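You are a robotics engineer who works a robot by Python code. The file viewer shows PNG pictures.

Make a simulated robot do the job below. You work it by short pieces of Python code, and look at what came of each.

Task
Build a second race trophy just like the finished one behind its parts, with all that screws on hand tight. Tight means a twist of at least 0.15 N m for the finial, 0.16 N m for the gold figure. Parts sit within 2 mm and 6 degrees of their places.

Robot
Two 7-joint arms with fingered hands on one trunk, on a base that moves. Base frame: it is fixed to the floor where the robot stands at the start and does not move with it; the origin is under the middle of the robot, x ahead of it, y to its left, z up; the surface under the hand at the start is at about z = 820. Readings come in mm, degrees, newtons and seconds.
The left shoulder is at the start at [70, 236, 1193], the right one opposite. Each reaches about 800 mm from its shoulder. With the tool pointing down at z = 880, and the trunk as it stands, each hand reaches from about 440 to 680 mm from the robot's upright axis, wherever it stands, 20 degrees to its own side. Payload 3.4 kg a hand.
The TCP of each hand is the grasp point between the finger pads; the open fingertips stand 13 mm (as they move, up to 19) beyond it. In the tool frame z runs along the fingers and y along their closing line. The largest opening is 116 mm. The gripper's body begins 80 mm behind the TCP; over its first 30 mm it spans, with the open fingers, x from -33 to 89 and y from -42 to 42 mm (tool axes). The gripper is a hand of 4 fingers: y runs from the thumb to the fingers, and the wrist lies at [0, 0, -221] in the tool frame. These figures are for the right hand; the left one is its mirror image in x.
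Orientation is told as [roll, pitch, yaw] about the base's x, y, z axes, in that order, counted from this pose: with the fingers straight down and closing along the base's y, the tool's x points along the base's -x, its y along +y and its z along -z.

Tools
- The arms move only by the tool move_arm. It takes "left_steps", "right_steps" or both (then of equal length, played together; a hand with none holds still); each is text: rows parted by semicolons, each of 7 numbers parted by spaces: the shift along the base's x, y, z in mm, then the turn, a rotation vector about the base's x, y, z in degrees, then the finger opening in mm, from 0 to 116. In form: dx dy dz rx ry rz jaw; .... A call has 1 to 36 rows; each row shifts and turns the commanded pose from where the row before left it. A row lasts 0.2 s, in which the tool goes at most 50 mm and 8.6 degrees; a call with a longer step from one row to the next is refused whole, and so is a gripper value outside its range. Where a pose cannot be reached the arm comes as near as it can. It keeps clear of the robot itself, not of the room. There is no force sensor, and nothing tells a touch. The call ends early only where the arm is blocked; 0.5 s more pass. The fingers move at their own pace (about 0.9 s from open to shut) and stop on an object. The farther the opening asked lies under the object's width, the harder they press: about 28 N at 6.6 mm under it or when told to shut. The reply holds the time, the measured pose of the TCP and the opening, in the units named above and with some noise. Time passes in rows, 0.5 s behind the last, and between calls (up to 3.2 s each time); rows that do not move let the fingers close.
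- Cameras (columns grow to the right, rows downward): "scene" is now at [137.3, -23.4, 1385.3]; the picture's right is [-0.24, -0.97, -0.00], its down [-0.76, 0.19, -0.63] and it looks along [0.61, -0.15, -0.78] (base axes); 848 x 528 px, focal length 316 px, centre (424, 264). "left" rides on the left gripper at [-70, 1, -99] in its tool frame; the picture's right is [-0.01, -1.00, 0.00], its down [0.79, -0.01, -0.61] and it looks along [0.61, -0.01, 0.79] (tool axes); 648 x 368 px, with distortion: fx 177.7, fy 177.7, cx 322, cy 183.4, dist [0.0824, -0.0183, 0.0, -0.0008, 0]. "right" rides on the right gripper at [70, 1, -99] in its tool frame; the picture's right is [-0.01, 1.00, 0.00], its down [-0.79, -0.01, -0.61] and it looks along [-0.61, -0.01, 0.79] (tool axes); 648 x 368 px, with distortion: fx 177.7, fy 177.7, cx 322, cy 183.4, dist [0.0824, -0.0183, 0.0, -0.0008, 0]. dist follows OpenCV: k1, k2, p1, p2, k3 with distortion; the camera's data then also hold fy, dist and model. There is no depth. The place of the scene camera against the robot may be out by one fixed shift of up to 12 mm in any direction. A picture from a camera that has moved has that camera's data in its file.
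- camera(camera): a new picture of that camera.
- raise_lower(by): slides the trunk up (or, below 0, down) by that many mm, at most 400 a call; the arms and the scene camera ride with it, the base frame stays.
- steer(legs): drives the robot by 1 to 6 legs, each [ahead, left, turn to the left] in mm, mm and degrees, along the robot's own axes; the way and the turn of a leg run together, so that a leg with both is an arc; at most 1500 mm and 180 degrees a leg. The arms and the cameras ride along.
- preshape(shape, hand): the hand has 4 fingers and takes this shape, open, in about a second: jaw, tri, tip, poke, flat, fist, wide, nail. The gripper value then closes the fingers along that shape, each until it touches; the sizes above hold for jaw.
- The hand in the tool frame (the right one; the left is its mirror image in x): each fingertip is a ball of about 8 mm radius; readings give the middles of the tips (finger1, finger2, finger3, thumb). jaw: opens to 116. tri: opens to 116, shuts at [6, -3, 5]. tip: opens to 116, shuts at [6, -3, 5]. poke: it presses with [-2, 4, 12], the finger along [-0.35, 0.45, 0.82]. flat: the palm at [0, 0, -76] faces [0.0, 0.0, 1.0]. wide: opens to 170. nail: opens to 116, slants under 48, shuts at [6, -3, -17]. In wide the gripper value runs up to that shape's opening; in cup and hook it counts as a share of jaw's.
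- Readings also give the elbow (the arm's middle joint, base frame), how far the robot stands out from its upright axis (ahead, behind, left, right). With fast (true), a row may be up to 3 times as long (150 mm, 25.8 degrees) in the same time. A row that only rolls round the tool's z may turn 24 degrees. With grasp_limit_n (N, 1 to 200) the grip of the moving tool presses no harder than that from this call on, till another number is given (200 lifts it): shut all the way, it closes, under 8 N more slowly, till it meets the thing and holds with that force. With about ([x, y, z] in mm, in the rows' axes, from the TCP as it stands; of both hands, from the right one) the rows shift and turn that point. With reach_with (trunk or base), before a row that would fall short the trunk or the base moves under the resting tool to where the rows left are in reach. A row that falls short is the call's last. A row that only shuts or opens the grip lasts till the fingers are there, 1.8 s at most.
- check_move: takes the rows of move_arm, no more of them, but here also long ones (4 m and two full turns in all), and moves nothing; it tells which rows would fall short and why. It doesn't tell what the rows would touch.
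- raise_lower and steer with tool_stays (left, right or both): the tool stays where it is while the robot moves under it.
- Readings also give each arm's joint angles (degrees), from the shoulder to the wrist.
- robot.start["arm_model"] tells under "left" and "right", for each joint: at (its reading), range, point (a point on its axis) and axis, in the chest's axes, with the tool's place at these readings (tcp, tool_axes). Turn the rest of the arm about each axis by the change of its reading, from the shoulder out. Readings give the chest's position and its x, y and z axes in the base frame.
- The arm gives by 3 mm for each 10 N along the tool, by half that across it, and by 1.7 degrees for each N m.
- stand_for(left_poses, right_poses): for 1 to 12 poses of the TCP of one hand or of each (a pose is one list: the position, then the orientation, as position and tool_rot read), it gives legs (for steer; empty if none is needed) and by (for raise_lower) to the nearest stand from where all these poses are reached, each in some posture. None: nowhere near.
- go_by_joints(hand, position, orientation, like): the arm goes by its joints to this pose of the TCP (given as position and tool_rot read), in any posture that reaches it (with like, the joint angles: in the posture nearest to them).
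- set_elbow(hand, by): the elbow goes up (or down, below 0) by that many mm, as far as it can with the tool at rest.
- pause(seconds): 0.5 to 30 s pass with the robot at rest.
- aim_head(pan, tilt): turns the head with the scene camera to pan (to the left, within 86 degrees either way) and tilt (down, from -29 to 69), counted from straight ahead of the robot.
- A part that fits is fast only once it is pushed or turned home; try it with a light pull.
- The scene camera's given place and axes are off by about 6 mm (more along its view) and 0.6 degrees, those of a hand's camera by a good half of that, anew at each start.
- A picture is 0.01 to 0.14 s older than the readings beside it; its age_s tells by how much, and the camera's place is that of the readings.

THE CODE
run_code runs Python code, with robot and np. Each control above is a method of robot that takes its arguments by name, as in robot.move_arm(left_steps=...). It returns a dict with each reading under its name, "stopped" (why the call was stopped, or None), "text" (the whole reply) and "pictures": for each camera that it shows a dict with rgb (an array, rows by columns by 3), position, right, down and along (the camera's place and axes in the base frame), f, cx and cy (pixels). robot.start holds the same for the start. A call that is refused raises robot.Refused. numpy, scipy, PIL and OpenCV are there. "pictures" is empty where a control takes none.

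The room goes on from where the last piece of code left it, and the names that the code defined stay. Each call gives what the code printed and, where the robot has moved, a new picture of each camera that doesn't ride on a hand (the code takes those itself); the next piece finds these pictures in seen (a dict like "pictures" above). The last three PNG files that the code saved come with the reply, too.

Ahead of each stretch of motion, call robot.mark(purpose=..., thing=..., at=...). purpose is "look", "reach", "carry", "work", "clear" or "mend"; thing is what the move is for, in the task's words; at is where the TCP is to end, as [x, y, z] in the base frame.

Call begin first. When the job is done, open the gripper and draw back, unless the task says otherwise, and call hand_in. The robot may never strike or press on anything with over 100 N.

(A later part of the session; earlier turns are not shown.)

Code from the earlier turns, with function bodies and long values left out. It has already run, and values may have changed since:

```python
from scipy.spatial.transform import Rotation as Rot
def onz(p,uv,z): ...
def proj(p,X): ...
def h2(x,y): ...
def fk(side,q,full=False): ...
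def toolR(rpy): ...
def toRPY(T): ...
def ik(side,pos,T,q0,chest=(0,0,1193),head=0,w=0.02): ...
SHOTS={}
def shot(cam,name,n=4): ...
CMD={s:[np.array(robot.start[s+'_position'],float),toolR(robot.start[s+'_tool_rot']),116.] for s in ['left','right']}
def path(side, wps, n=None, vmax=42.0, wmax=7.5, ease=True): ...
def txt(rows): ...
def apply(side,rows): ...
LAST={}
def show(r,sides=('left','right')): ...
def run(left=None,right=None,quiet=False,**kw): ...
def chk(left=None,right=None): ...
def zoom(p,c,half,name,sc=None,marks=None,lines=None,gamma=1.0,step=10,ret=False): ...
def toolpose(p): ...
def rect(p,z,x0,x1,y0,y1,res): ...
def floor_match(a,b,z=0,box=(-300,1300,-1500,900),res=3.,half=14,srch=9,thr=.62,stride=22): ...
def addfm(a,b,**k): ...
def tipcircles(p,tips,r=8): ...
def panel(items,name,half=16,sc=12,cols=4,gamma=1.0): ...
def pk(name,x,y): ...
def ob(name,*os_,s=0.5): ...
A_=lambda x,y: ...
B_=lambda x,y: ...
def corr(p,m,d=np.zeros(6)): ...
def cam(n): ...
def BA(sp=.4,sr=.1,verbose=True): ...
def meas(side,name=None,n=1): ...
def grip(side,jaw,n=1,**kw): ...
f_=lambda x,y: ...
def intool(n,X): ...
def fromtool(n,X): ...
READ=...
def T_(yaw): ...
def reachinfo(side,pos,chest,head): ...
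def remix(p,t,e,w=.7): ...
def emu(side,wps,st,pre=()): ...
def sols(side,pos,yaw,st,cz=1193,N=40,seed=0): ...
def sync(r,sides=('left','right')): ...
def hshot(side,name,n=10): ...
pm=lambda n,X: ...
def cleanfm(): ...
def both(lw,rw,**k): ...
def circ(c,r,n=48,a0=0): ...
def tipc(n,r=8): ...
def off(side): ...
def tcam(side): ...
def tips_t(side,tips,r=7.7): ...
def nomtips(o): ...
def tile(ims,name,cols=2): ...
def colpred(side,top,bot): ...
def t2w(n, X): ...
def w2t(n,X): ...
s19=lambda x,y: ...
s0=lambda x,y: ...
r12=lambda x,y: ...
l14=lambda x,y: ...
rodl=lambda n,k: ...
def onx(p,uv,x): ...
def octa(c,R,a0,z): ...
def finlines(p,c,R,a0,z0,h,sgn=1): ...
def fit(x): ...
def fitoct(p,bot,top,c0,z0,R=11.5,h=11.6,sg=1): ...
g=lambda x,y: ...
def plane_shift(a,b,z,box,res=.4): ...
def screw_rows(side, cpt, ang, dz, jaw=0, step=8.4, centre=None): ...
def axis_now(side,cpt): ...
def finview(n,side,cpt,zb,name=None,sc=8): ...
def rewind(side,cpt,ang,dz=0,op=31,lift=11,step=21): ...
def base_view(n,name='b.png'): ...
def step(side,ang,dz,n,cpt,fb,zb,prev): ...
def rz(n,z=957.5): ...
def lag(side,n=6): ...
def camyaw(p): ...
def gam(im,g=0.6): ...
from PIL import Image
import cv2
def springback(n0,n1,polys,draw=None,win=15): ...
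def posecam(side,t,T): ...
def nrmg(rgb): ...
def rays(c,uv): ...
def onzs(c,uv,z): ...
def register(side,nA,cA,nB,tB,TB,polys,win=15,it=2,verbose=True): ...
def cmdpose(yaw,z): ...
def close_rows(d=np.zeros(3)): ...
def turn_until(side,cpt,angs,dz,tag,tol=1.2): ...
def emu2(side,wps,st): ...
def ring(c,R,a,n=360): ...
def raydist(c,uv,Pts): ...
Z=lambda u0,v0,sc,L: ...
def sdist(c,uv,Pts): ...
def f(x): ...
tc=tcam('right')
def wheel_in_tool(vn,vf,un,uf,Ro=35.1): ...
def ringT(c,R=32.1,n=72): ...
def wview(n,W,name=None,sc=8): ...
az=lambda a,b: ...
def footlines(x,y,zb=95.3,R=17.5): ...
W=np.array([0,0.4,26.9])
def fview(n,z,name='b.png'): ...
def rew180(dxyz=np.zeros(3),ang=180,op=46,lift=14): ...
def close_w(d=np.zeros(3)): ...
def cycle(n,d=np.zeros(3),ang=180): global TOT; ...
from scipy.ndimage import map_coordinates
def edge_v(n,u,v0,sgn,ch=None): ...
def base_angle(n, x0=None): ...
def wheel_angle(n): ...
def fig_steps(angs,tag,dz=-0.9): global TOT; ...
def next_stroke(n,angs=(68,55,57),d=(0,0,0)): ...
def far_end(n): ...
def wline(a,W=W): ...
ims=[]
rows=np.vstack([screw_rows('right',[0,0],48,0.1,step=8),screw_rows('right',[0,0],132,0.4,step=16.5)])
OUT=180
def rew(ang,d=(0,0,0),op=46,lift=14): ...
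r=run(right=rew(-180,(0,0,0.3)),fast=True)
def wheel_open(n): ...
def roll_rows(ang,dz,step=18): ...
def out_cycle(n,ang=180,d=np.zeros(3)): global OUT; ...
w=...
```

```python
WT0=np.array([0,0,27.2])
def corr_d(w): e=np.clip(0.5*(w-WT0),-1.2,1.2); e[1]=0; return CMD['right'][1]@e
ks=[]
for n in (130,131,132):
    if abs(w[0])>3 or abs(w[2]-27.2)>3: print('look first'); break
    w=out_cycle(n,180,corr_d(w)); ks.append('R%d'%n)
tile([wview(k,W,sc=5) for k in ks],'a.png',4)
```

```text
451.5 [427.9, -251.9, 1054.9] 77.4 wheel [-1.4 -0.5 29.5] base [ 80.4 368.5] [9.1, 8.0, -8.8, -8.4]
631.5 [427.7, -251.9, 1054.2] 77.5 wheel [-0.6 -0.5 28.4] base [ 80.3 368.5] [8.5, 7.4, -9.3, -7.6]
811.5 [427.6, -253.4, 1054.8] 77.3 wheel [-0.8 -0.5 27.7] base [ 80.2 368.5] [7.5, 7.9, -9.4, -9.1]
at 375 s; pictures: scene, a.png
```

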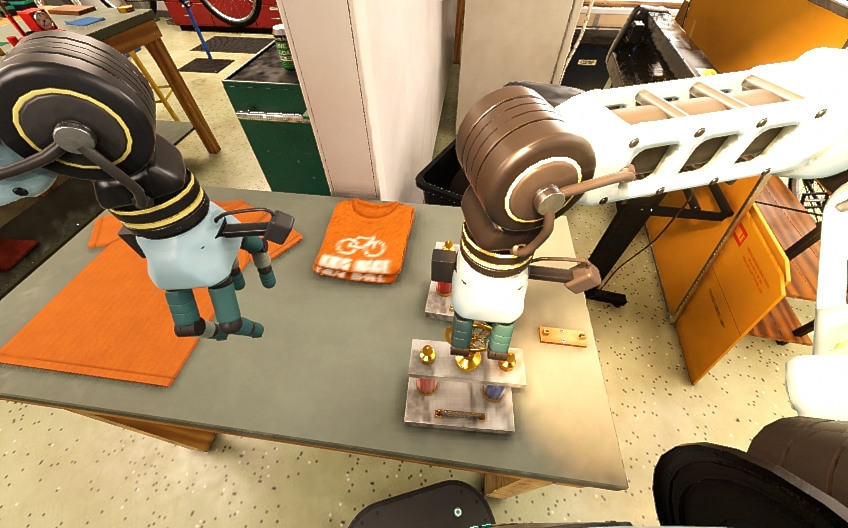

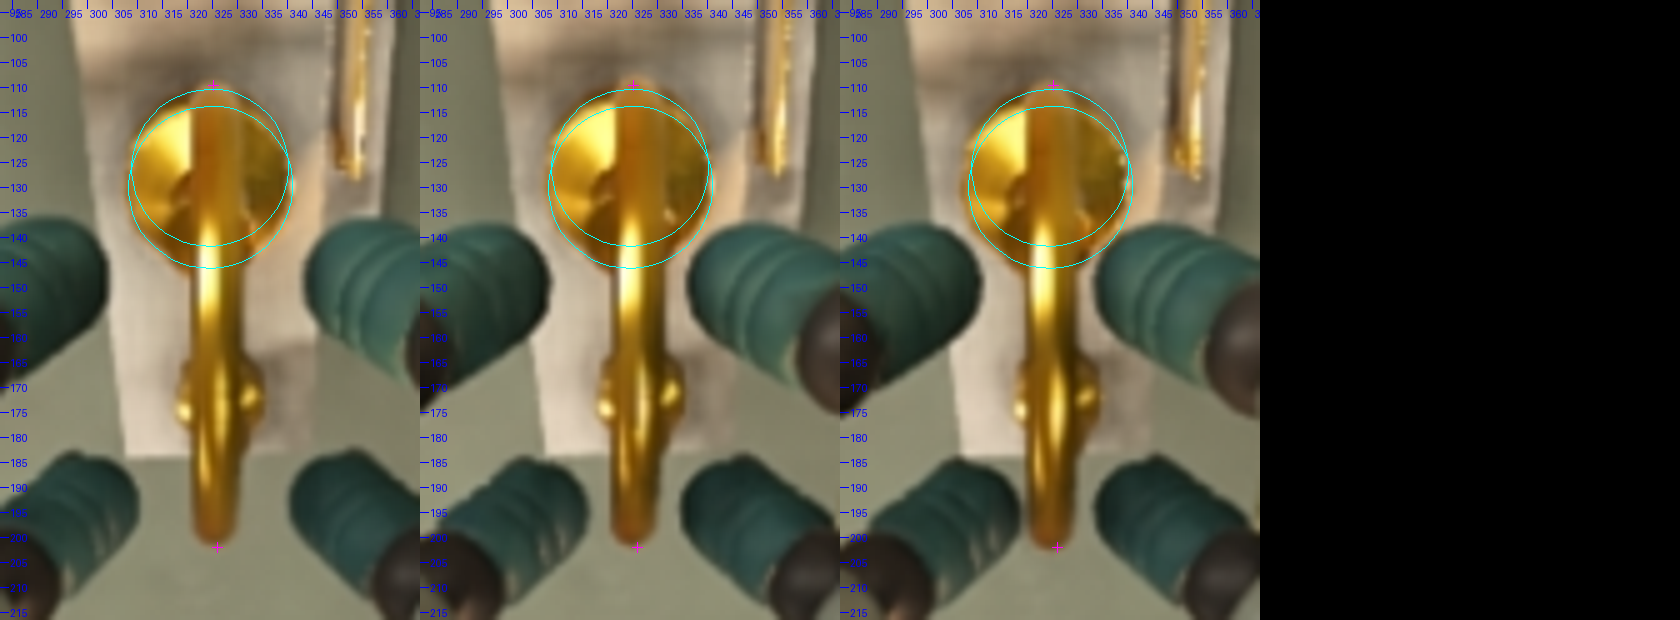

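```python
ks=[]
for n in (133,134,135):
    if abs(w[0])>3 or abs(w[2]-27.2)>3: print('look first'); break
    w=out_cycle(n,180,corr_d(w)); ks.append('R%d'%n)
tile([wview(k,W,sc=5) for k in ks],'a.png',4); fview('S'+ks[-1][1:],961)
```

```text
991.5 [428.6, -252.9, 1056.5] 77.3 wheel [-0.3 -0.5 29.7] base [ 80.3 368.6] [7.9, 7.5, -9.2, -8.9]
1171.5 [427.1, -252.5, 1056.5] 77.6 wheel [-0.5 -0.5 28.6] base [ 80.4 368.6] [8.8, 8.3, -9.5, -8.4]
1351.5 [429.1, -251.4, 1057.5] 77.5 wheel [-0.3 -0.5 28.9] base [ 80.4 368.7] [8.2, 8.0, -9.0, -8.4]
b.png u=395.5+x/7, v=297.5+y/7
at 397 s; pictures: scene, a.png, b.png
```

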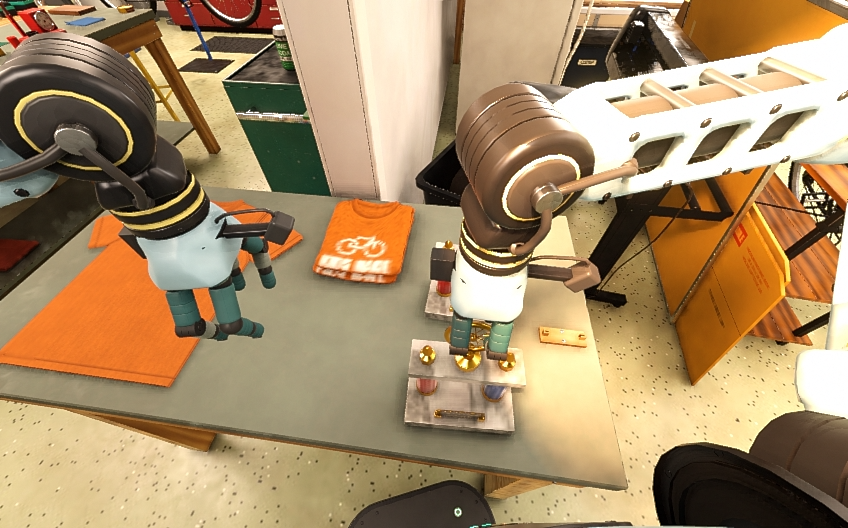

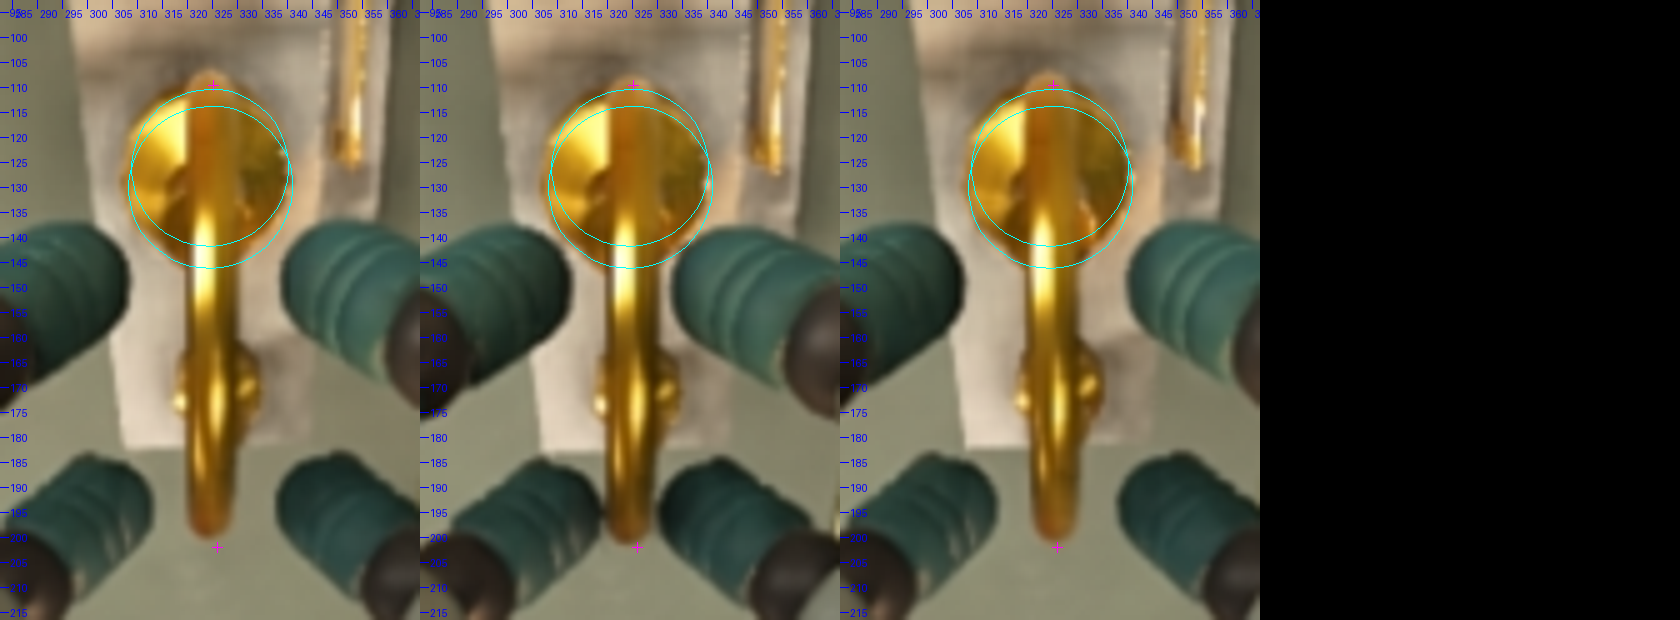

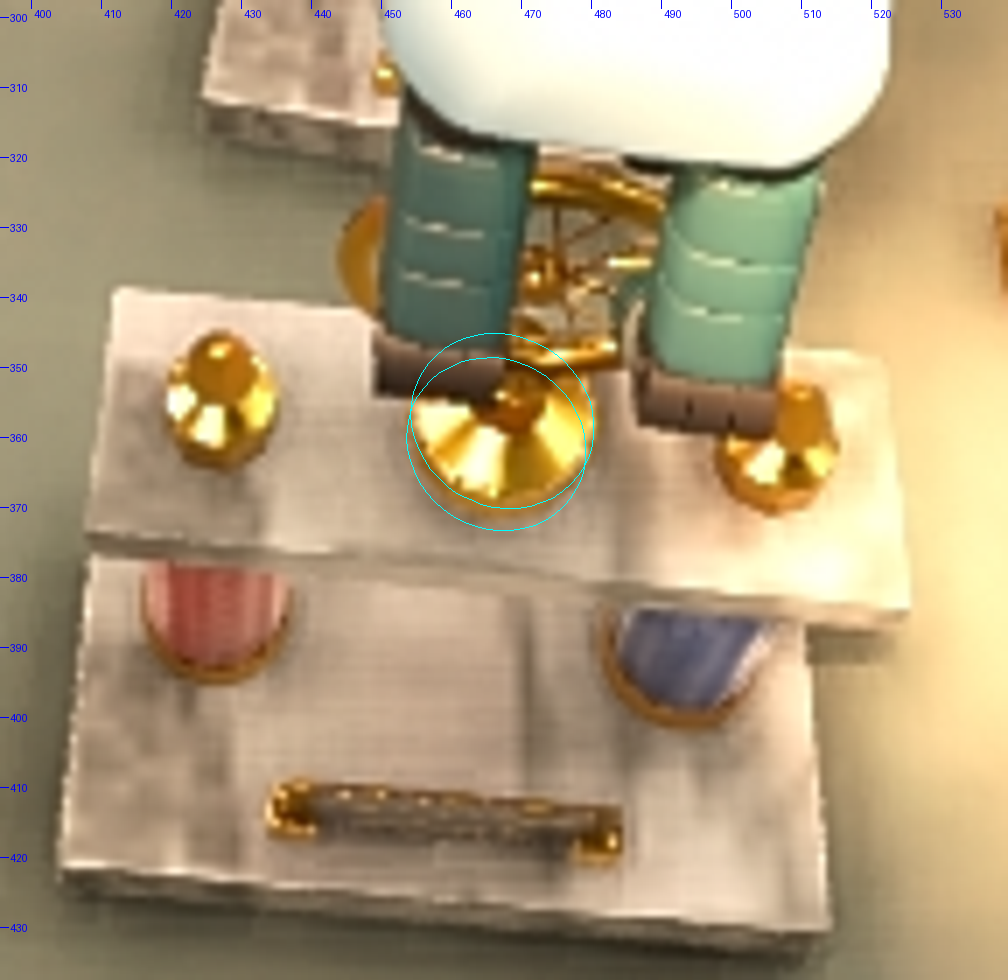

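```python
c=close_w(CMD['right'][1]@np.array([0.5,0,0.8])); c[1,2]-=0.7
r=run(right=np.vstack([c,roll_rows(180,0.7,step=14)]),fast=True); OUT+=180; print(r['right_fingertips'])
hshot('right','R136',12); shot('scene','S136',6)
r=run(right=np.array([[0,0,2,0,0,0,0],[0,0,2,0,0,0,0]],float)); print(r['right_fingertips'])
hshot('right','R137',12); shot('scene','S137',6); print(base_angle('S136'),base_angle('S137'))
tile([wview('R136',W),wview('R137',W)],'a.png',2)
Image.fromarray(np.vstack([SHOTS['R136']['rgb'],SHOTS['R137']['rgb']])).resize((648*2,368*4),Image.BICUBIC).save('c.png')
```

```text
right [427.2, -250.2, 1055.7] [-0.1, -0.2, -102.7] open 12.7 | cmd [ 426.1 -249.9 1049.5] [   0.     0.  -102.7] q [102.2, 49.7, -84.9, 139.1, -73.9, 93.5, -67.8]
t 401.2 chest [121.5, -177.3, 1208.3]
[[18.8, 7.6, 1.5], [-18.8, 9.2, 2.5], [-19.2, -9.0, 2.3], [17.6, -9.5, 1.9]]
right [427.7, -252.7, 1059.3] [-0.2, -0.2, -102.8] open 12.7 | cmd [ 426.1 -249.9 1053.5] [   0.     0.  -102.7] q [102.6, 49.7, -84.4, 138.8, -73.1, 93.9, -67.8]
t 402.0 chest [121.4, -177.2, 1208.3]
[[18.8, 7.6, 1.5], [-18.8, 9.2, 2.5], [-19.2, -9.0, 2.3], [17.6, -9.5, 1.9]]
(np.float64(80.48660881841717), np.float64(368.76342962310633)) (np.float64(80.49945757574541), np.float64(368.7124464232658))
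at 402 s; pictures: scene, a.png, c.png
```

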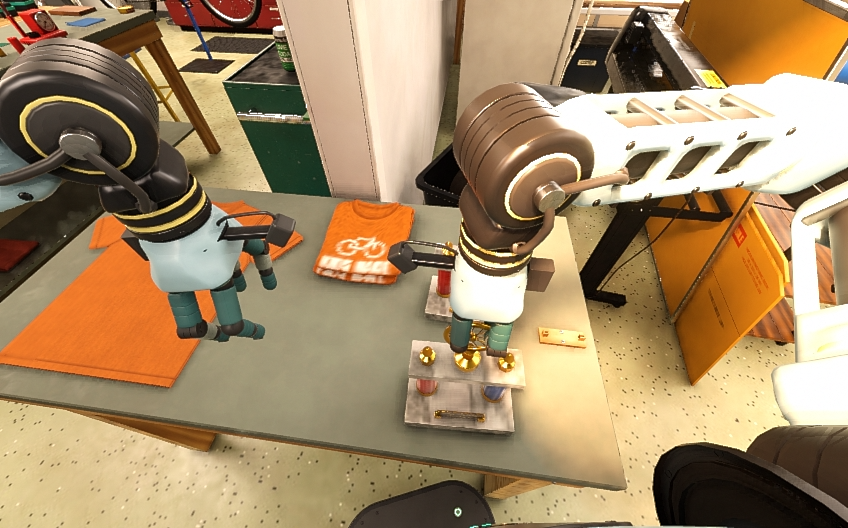

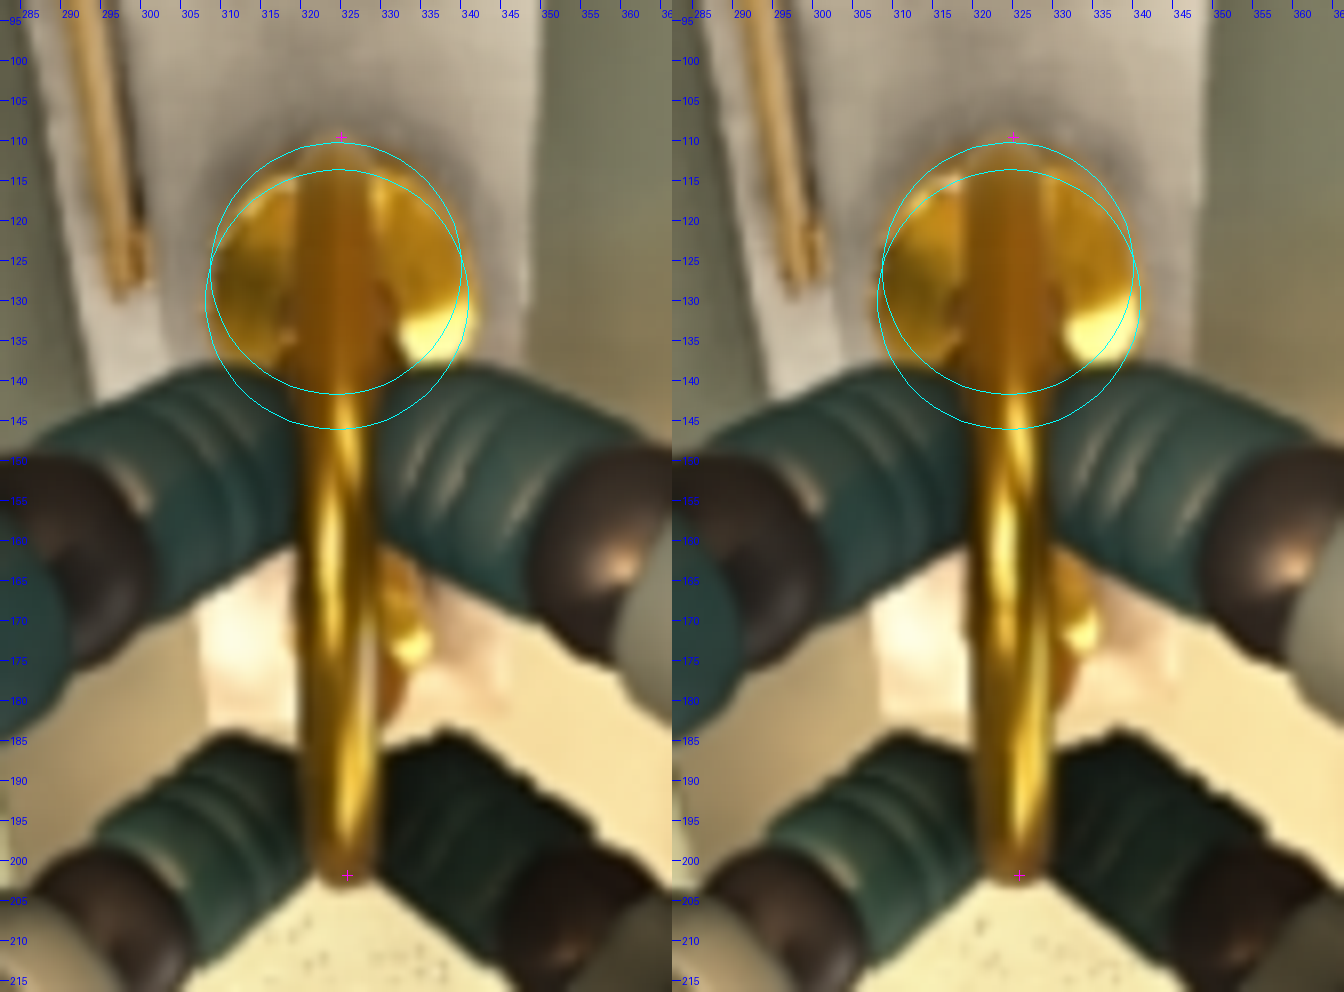

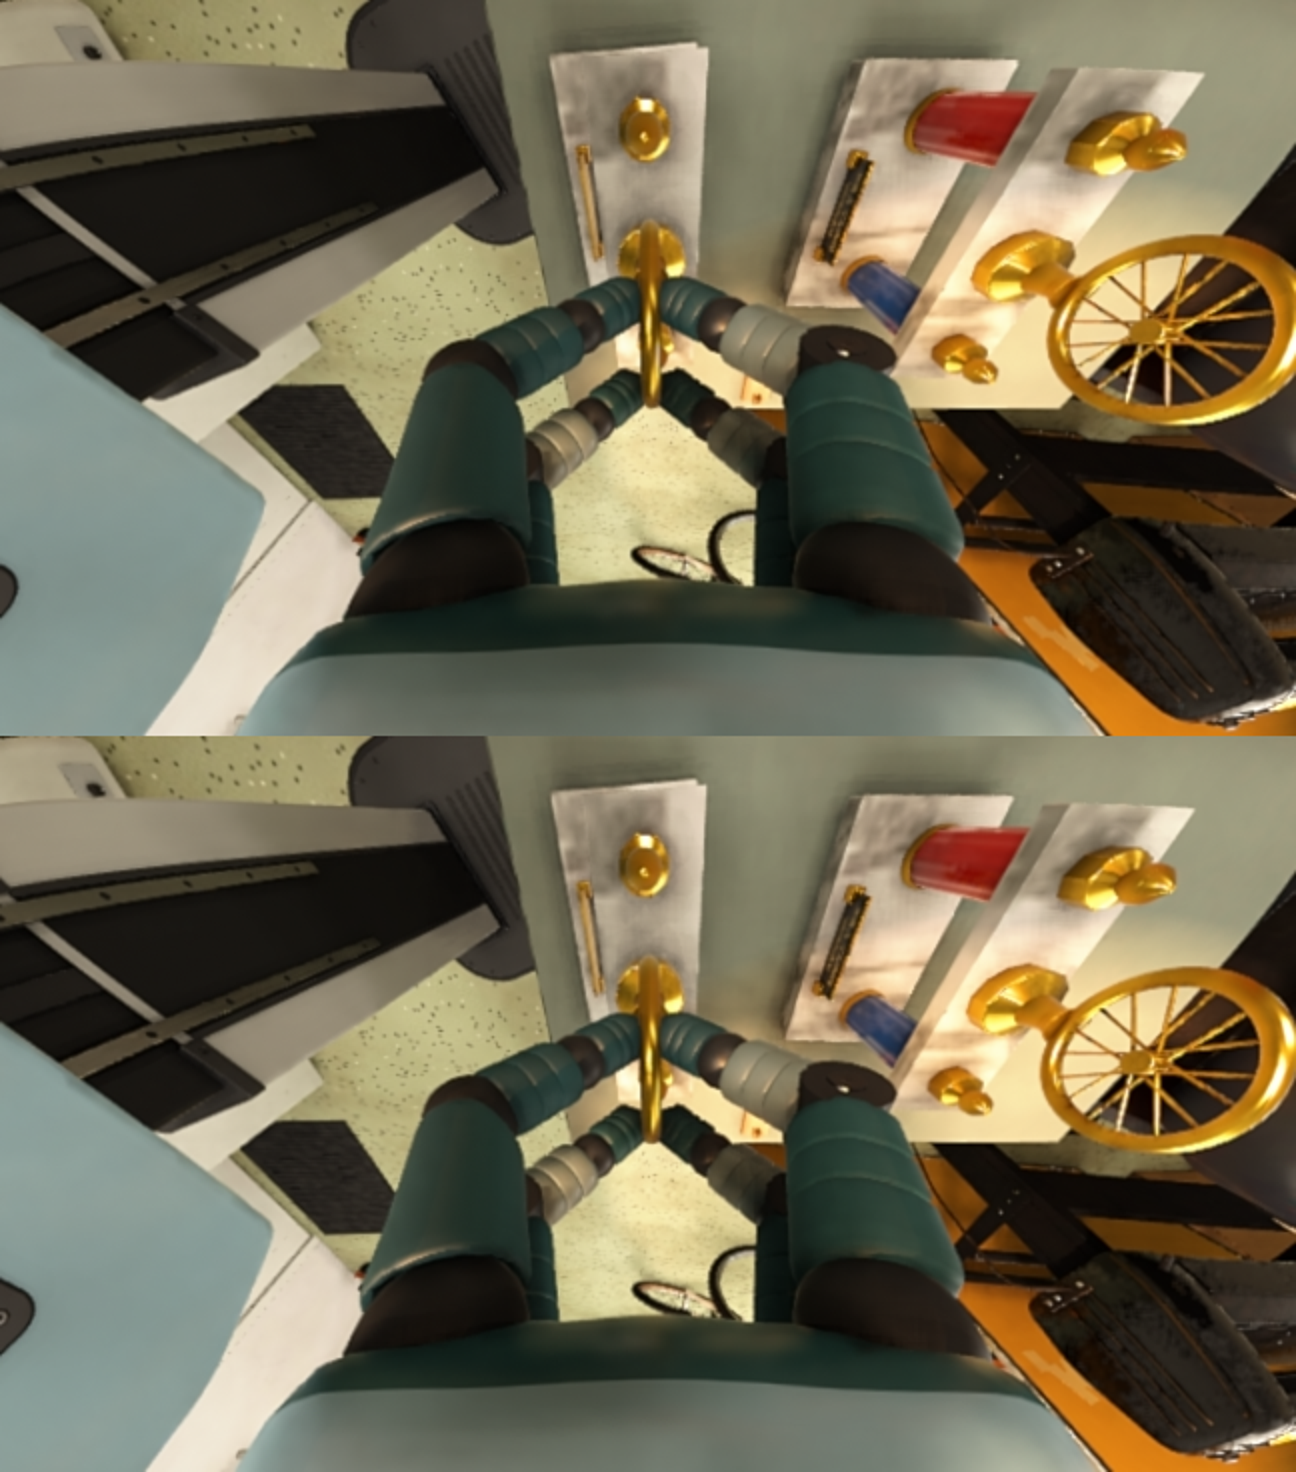

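```python
polS=[([(70,4),(170,4),(170,28),(70,28)],0),([(290,225),(360,225),(360,265),(290,265)],0),([(400,72),(445,72),(425,150),(388,155)],850),([(525,28),(605,30),(560,58),(520,58)],957.5),([(528,54),(598,54),(598,92),(528,92)],975),([(460,162),(502,162),(502,196),(460,196)],975)]
xs=springback('R136','R137',polS)
a=nrmg(SHOTS['R136']['rgb']); b=nrmg(SHOTS['R137']['rgb'])
pts=np.array([[[353,24]],[[322,52]],[[322,78]],[[311,65]],[[333,65]],[[333,172]],[[307,182]]],np.float32)
q,st,_=cv2.calcOpticalFlowPyrLK(a,b,pts,None,winSize=(9,9),maxLevel=1,criteria=(3,60,0.001))
c0=cam('R136'); tcp=np.array(READ['R136'][0]); Rm=Rot.from_rotvec(np.radians(xs[3:])).as_matrix()
for p,qq,z in zip(pts[:,0],q[:,0],[957.5,968,968,968,968,972,957.5]):
    X=onz(c0,p.astype(float),z); pred=proj(c0,(X-tcp-xs[:3])@Rm+tcp)[0]-p; print(p,'seen',(qq-p).round(2),'if it stayed',pred.round(2))
# plate bearing in the tool frame from its long back edge
g=cv2.cvtColor(SHOTS['R137']['rgb'],cv2.COLOR_RGB2GRAY).astype(float); E=[]
for v in range(34,136,4):
    u0=353-(v-28)*5.3/105; us=np.arange(u0-4,u0+4,0.05); pr=np.mean([map_coordinates(g,[np.full_like(us,v+dv),us],order=3) for dv in(-1,0,1)],0); E.append(onz(tc,(us[np.argmin(np.gradient(pr))],v),1060-957.5))
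E=np.array(E); print('plate in tool (+ = anticlockwise)',-np.degrees(np.polyfit(E[:,0],E[:,1],1)[0]))
tile([zoom('R137',(324,156),(22,52),None,sc=10,step=5,ret=True,gamma=0.6,lines=wline(a_,[0,-0.3,26.3])) for a_ in(-1,0.5,2)],'a.png',3)
```

```text
n [20 43 22 22 22  9] shift [-0.08, 0.16, 4.02] turn [0.03, 0.035, -0.079] sd [0.101, 0.05, 0.082, 0.008, 0.008, 0.008] rms 0.156
[353.  24.] seen [-0.9  0.5] if it stayed [-0.6  0.6]
[322.  52.] seen [-0.2  0.1] if it stayed [0.1 0. ]
[322.  78.] seen [-0.  -0.5] if it stayed [ 0.1 -0.5]
[311.  65.] seen [ 0.1 -0.6] if it stayed [ 0.4 -0.2]
[333.  65.] seen [-0.6 -0.2] if it stayed [-0.1 -0.3]
[333. 172.] seen [-0.2 -1.7] if it stayed [ 0.1 -1.7]
[307. 182.] seen [ 0.3 -0.3] if it stayed [ 0.4 -1.6]
plate in tool (+ = anticlockwise) 1.9926397087252037
at 402 s; pictures: a.png
```

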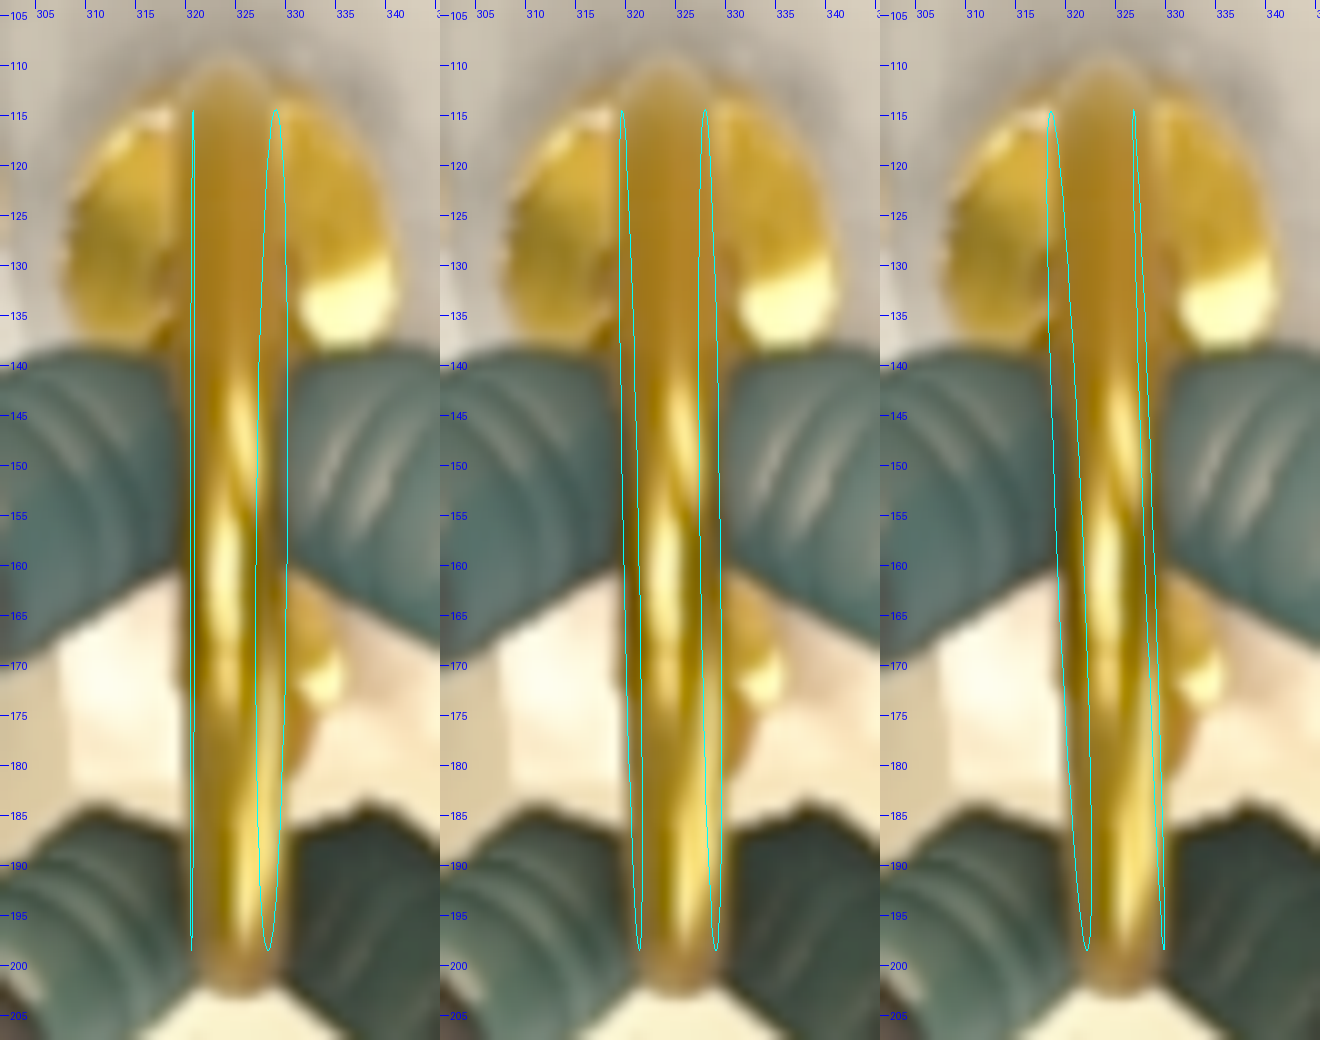

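```python
robot.mark(purpose='mend',thing='gold figure',at=[427,-252,1054])
r=run(right=np.array([[0,0,-2,0,0,0,0],[0,0,-2,0,0,0,0],[0,0,-1.8,0,0,0,0]],float)); print(r['right_fingertips'])
hshot('right','R138',12)
springback('R136','R138',polS)
tile([wview('R136',W),wview('R138',W)],'a.png',2)
```

```text
right [427.2, -253.6, 1054.4] [-0.2, -0.1, -102.8] open 11.7 | cmd [ 426.1 -249.9 1047.7] [   0.     0.  -102.7] q [101.9, 50.2, -84.9, 139.2, -74.2, 93.4, -68.0]
t 403.0 chest [121.5, -177.1, 1208.3]
[[19.1, 5.8, 0.7], [-18.9, 7.5, 1.1], [-19.6, -7.1, 0.8], [18.0, -7.3, 1.5]]
n [20 39 24 21 20  9] shift [0.63, -1.09, -1.22] turn [0.094, 0.05, -0.117] sd [0.136, 0.079, 0.11, 0.014, 0.012, 0.015] rms 0.251
at 403 s; pictures: scene, a.png
```

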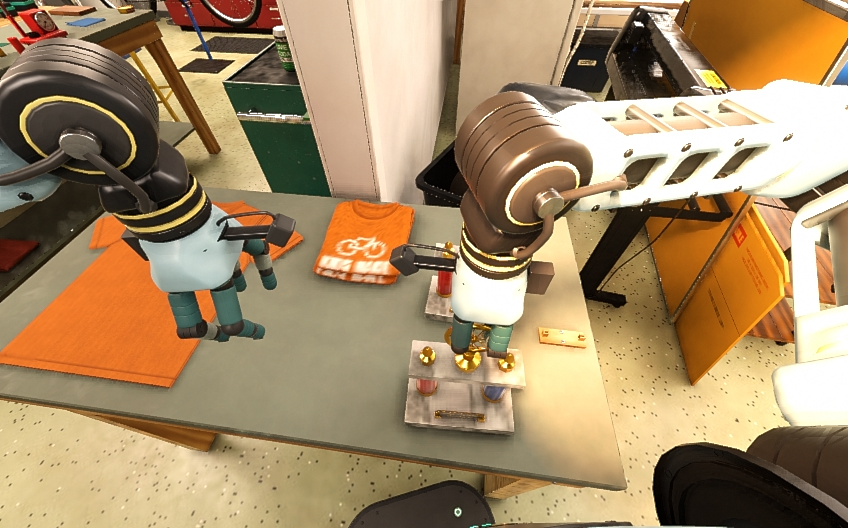

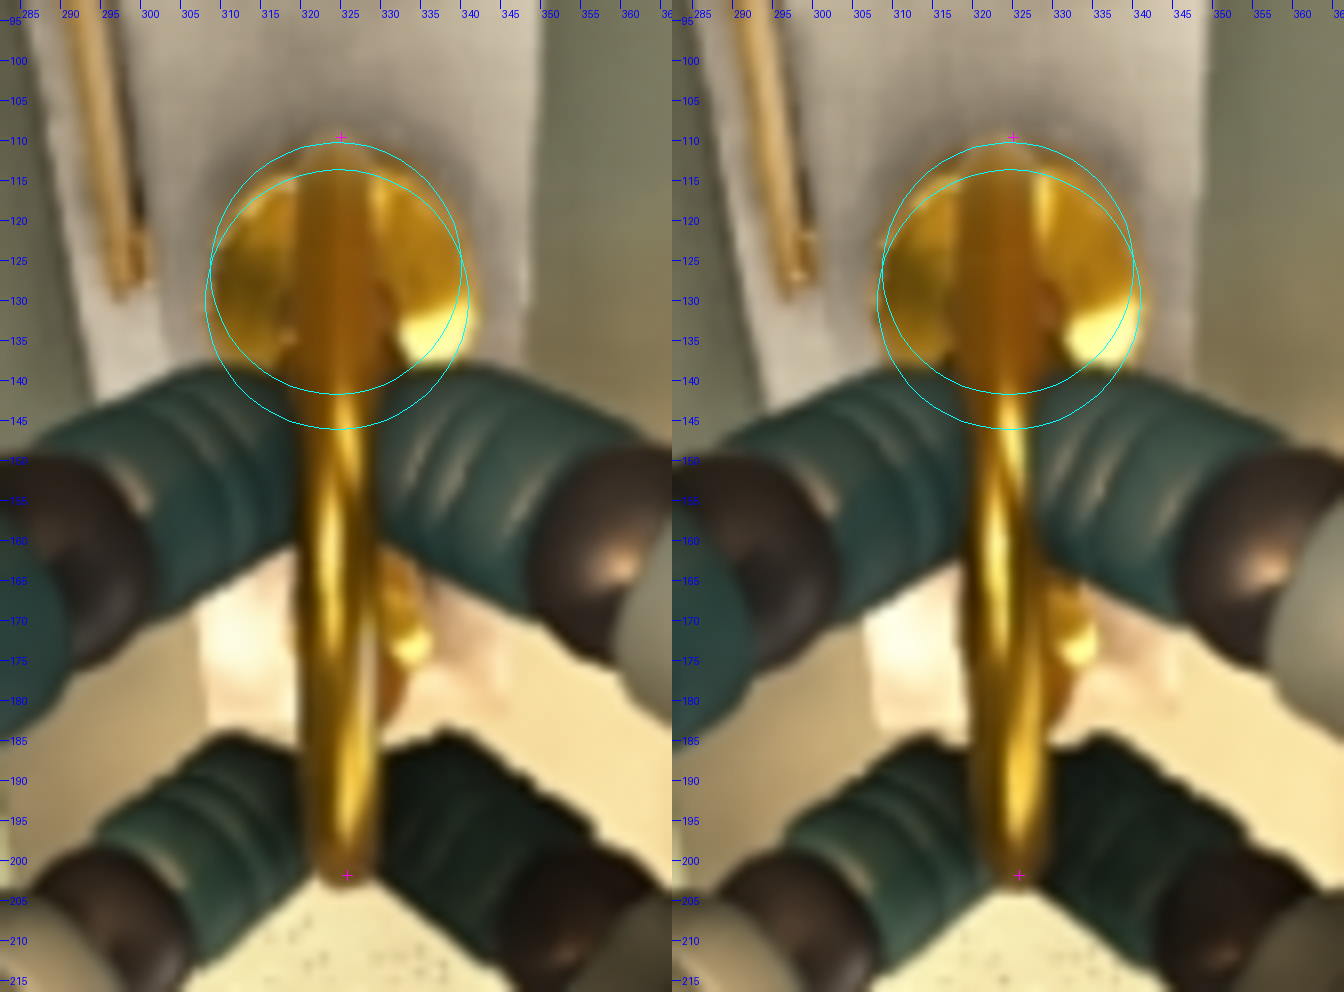

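```python
robot.mark(purpose='work',thing='gold figure',at=[427,-252,1052])
r=run(right=np.vstack([[[0,0,-0.7,0,0,0,0]],roll_rows(-180,-0.5,step=14)]),fast=True); IN=180; print(r['right_fingertips'])
hshot('right','R139a',6)
r=run(right=rew(180,(0,0,1.5)),fast=True); hshot('right','R139',10); shot('scene','S139',4)
w=wheel_open('R139'); print(w.round(1),base_angle('S139'))
tile([wview('R139a',W),wview('R139',W)],'a.png',2)
```

```text
right [427.2, -251.9, 1054.0] [-0.3, 0.1, 77.5] open 12.2 | cmd [ 426.1 -249.9 1046.5] [ 0.   0.  77.3] q [117.9, 49.3, -99.2, 139.1, -69.3, 84.8, 109.3]
t 406.3 chest [120.3, -178.2, 1204.6]
[[19.1, 5.8, 0.7], [-19.5, 7.6, 2.1], [-19.6, -7.1, 0.8], [18.0, -7.3, 1.5]]
right [429.1, -251.9, 1054.8] [-0.1, 0.1, -102.6] open 22.4 | cmd [ 426.1 -249.9 1048. ] [   0.     0.  -102.7] q [102.2, 50.0, -83.7, 138.8, -73.1, 94.1, -68.0]
t 409.8 chest [120.7, -176.7, 1202.5]
[-1.5 -0.5 27.7] (np.float64(80.42608511566168), np.float64(368.7458998051709))
at 410 s; pictures: scene, a.png
```

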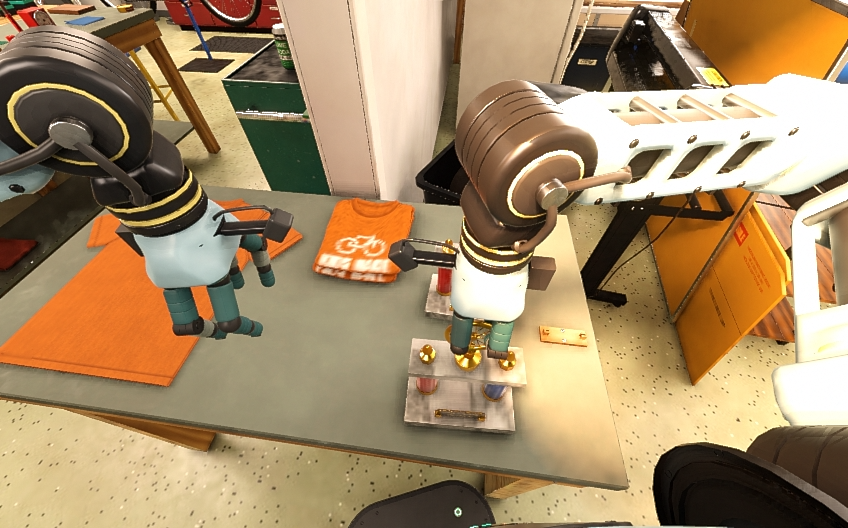

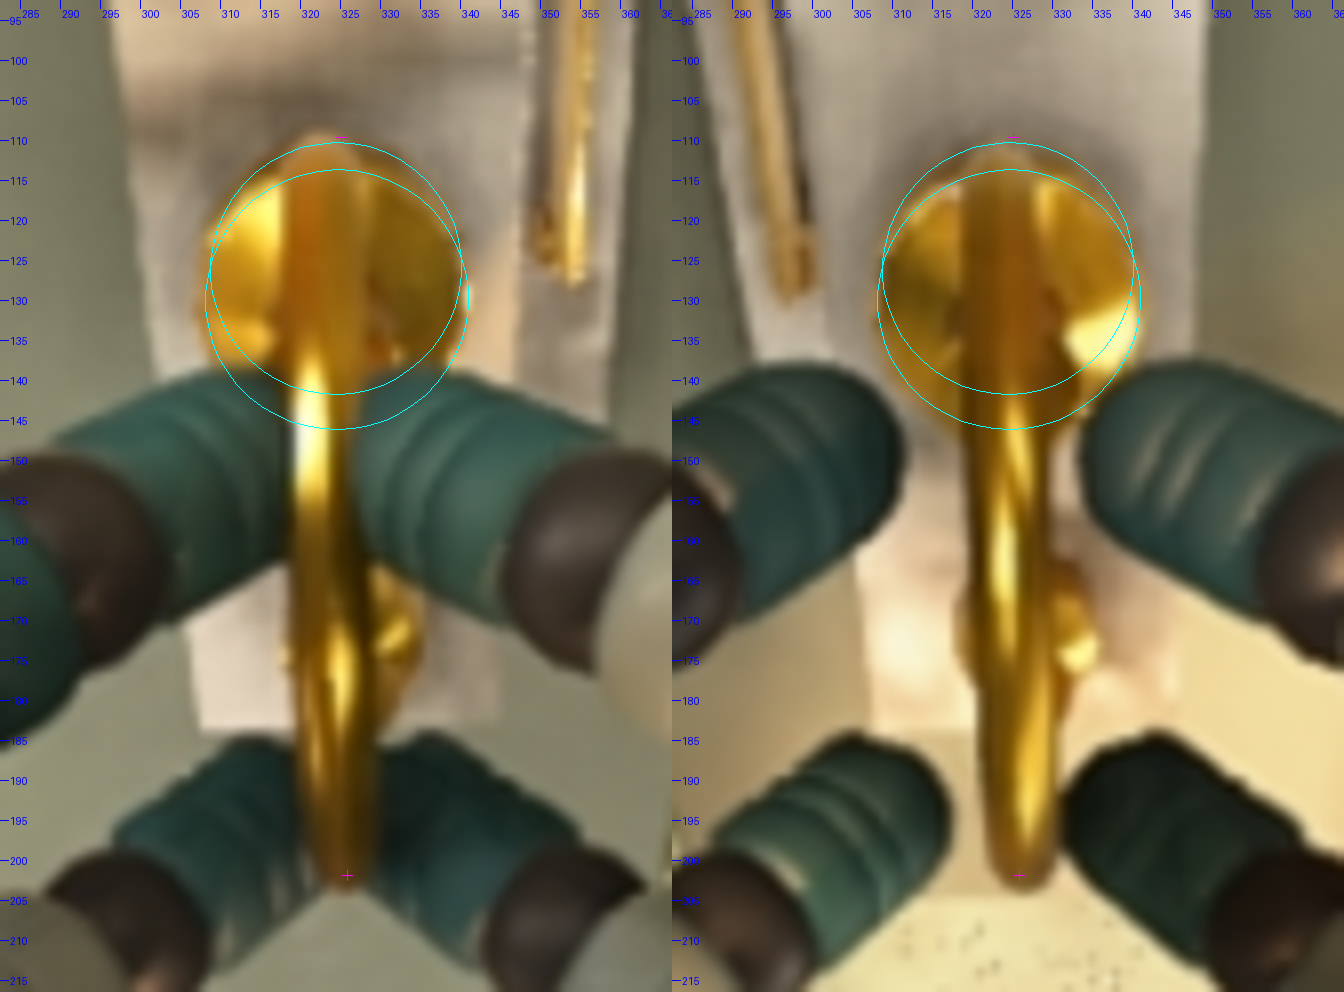

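```python
WT0=np.array([-0.6,0,29.0])
def in_cycle(n,d):
    global IN
    c=close_w(d); c[1,2]-=1.0
    r=run(right=np.vstack([c,roll_rows(-180,-0.5)]),fast=True,quiet=True); IN+=180; t=r['right_fingertips']; lg=r['right_tool_rot'][2]-77.3
    LAST.update({k:v for k,v in r.items() if k!='pictures'}); hshot('right','R%da'%n,4)
    rows=rew(180,(0,0,1.0)); rows[-1,6]=32
    r=run(right=rows,fast=True,quiet=True); LAST.update({k:v for k,v in r.items() if k!='pictures'})
    hshot('right','R%d'%n,8); shot('scene','S%d'%n,4); w=wheel_open('R%d'%n); b=base_angle('S%d'%n)
    print(IN,r['right_position'],'lag %.1f'%lg,'wheel',w.round(1),'base',np.round(b,1),np.array(t)[:,1].tolist()); return w,b[0]
ks=[]; b=80.4
for n in (140,141,142):
    if np.abs(w-WT0)[[0,2]].max()>3 or abs(b-80.4)>1: print('look first'); break
    w,b=in_cycle(n,corr_d(w)); ks.append('R%d'%n)
tile([wview(k,W,sc=5) for k in ks],'a.png',4)
```

```text
360 [427.7, -252.5, 1052.5] lag 0.1 wheel [-1.1 -0.5 27.3] base [ 80.4 368.7] [7.7, 9.1, -8.6, -9.0]
540 [428.3, -252.6, 1054.9] lag -0.1 wheel [-0.8 -0.5 29. ] base [ 80.4 368.7] [7.9, 9.1, -7.4, -8.2]
720 [427.5, -252.4, 1054.3] lag 0.0 wheel [-0.9 -0.5 28.8] base [ 80.5 368.8] [8.1, 9.1, -7.9, -8.8]
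at 433 s; pictures: scene, a.png
```

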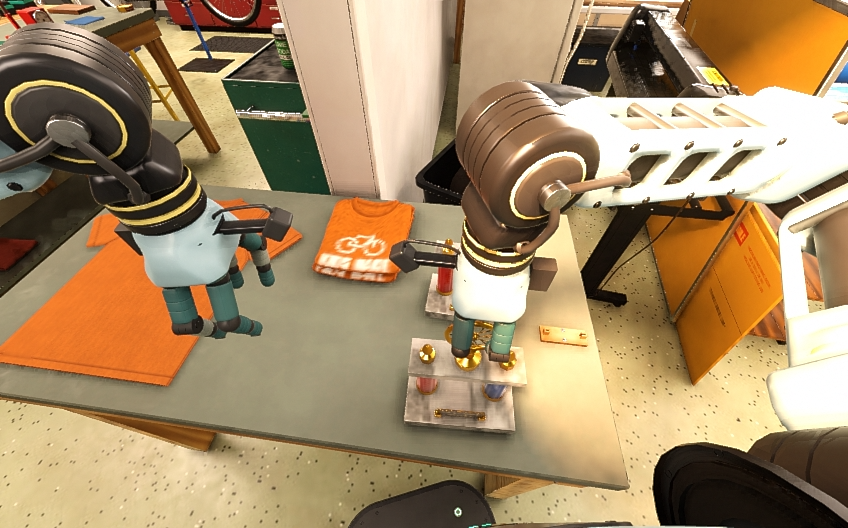

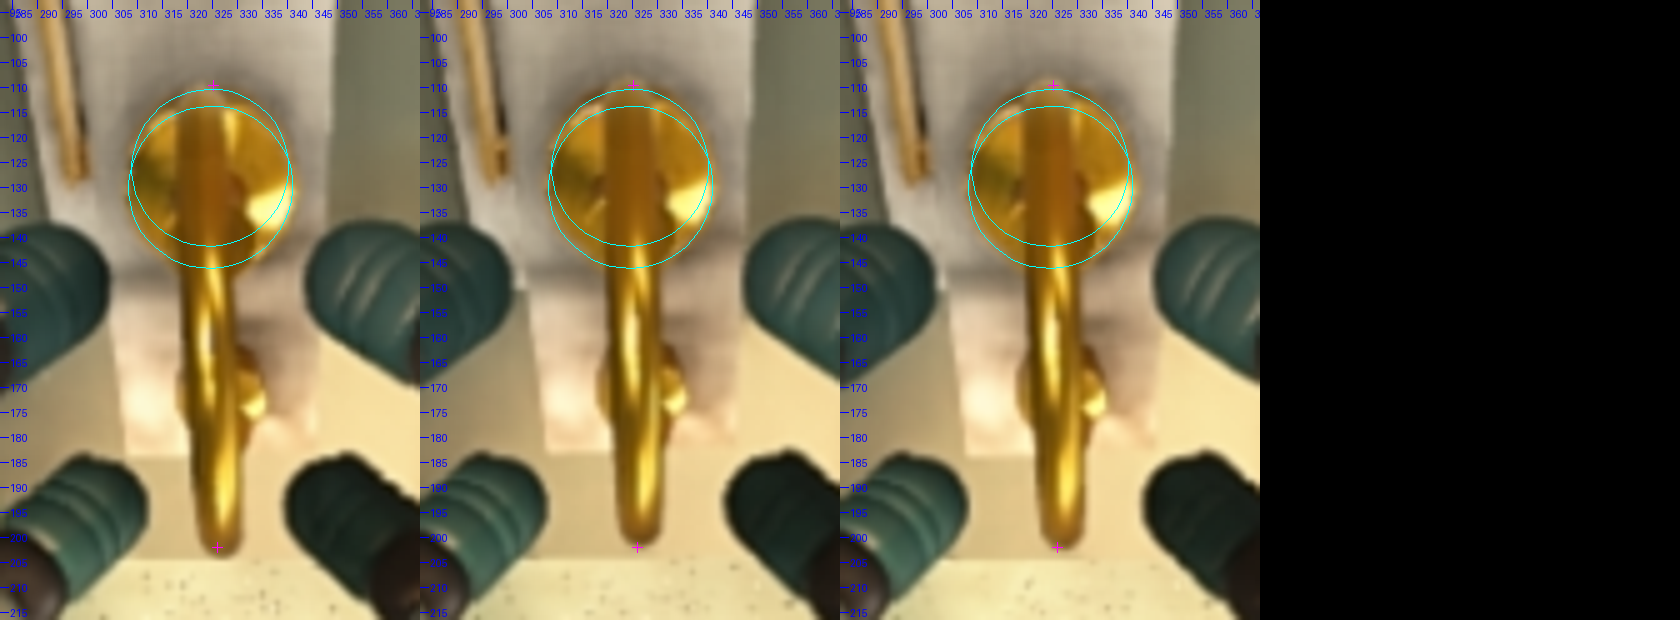

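```python
ks=[]
for n in (143,144,145):
    if np.abs(w-WT0)[[0,2]].max()>3 or abs(b-80.4)>1: print('look first'); break
    w,b=in_cycle(n,corr_d(w)); ks.append('R%d'%n)
tile([wview(k,W,sc=5) for k in ks],'a.png',4)
for n in ['R139','R140','R141','R142']+ks:
    x=springback('R139',n,polS) if n!='R139' else np.zeros(6)
    T0=toolR(READ['R139'][1]); Rm=Rot.from_rotvec(np.radians(x[3:])).as_matrix(); vf=far_end(n)
    def vfar(dz):
        c=T0@np.array([-0.9,0,25.8])+[0,0,dz]; ct=(Rm@T0).T@(c-x[:3]); return proj(tc,ringT(ct,35.1,720))[:,1].max()
    dzs=np.linspace(-6,4,101); dz=dzs[np.argmin([abs(vfar(z)-vf) for z in dzs])]; print(n,'wheel height',round(dz,2))
```

```text
900 [427.9, -252.7, 1053.3] lag 0.1 wheel [-1.  -0.5 27. ] base [ 80.4 368.6] [7.8, 8.7, -7.8, -10.5]
1080 [428.7, -252.5, 1051.7] lag 0.0 wheel [-1.2 -0.5 27.9] base [ 80.5 368.7] [6.3, 9.0, -7.2, -9.0]
1260 [427.6, -253.5, 1051.4] lag 0.1 wheel [-1.  -0.5 27.7] base [ 80.4 368.7] [7.2, 9.5, -8.8, -9.7]
R139 wheel height 0.7
n [19 23 28 19 19  8] shift [-0.07, -0.68, -1.5] turn [-0.254, 0.11, 0.01] sd [0.449, 0.264, 0.351, 0.048, 0.042, 0.05] rms 0.786
R140 wheel height 0.1
n [19 19 28 17 20  5] shift [-0.56, -1.31, -0.39] turn [-0.198, -0.094, -0.008] sd [0.729, 0.407, 0.575, 0.074, 0.064, 0.076] rms 1.077
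R141 wheel height -0.6
n [19 20 28 18 20  8] shift [-0.71, -1.36, -1.49] turn [-0.139, -0.102, 0.118] sd [0.673, 0.393, 0.527, 0.073, 0.062, 0.075] rms 1.125
R142 wheel height -0.4
n [19 20 28 17 20  7] shift [0.2, -0.9, -2.74] turn [-0.114, 0.013, 0.123] sd [0.58, 0.339, 0.453, 0.063, 0.054, 0.065] rms 0.972
R143 wheel height -1.4
n [19 20 23 18 20  5] shift [-0.3, -0.69, -2.6] turn [-0.035, 0.052, 0.253] sd [0.869, 0.494, 0.661, 0.092, 0.078, 0.093] rms 1.322
R144 wheel height -2.0
n [18 32 29 17 20 13] shift [-0.57, -0.86, -3.27] turn [-0.178, 0.036, 0.167] sd [0.184, 0.112, 0.147, 0.02, 0.018, 0.021] rms 0.338
R145 wheel height -2.4
at 456 s; pictures: scene, a.png
```

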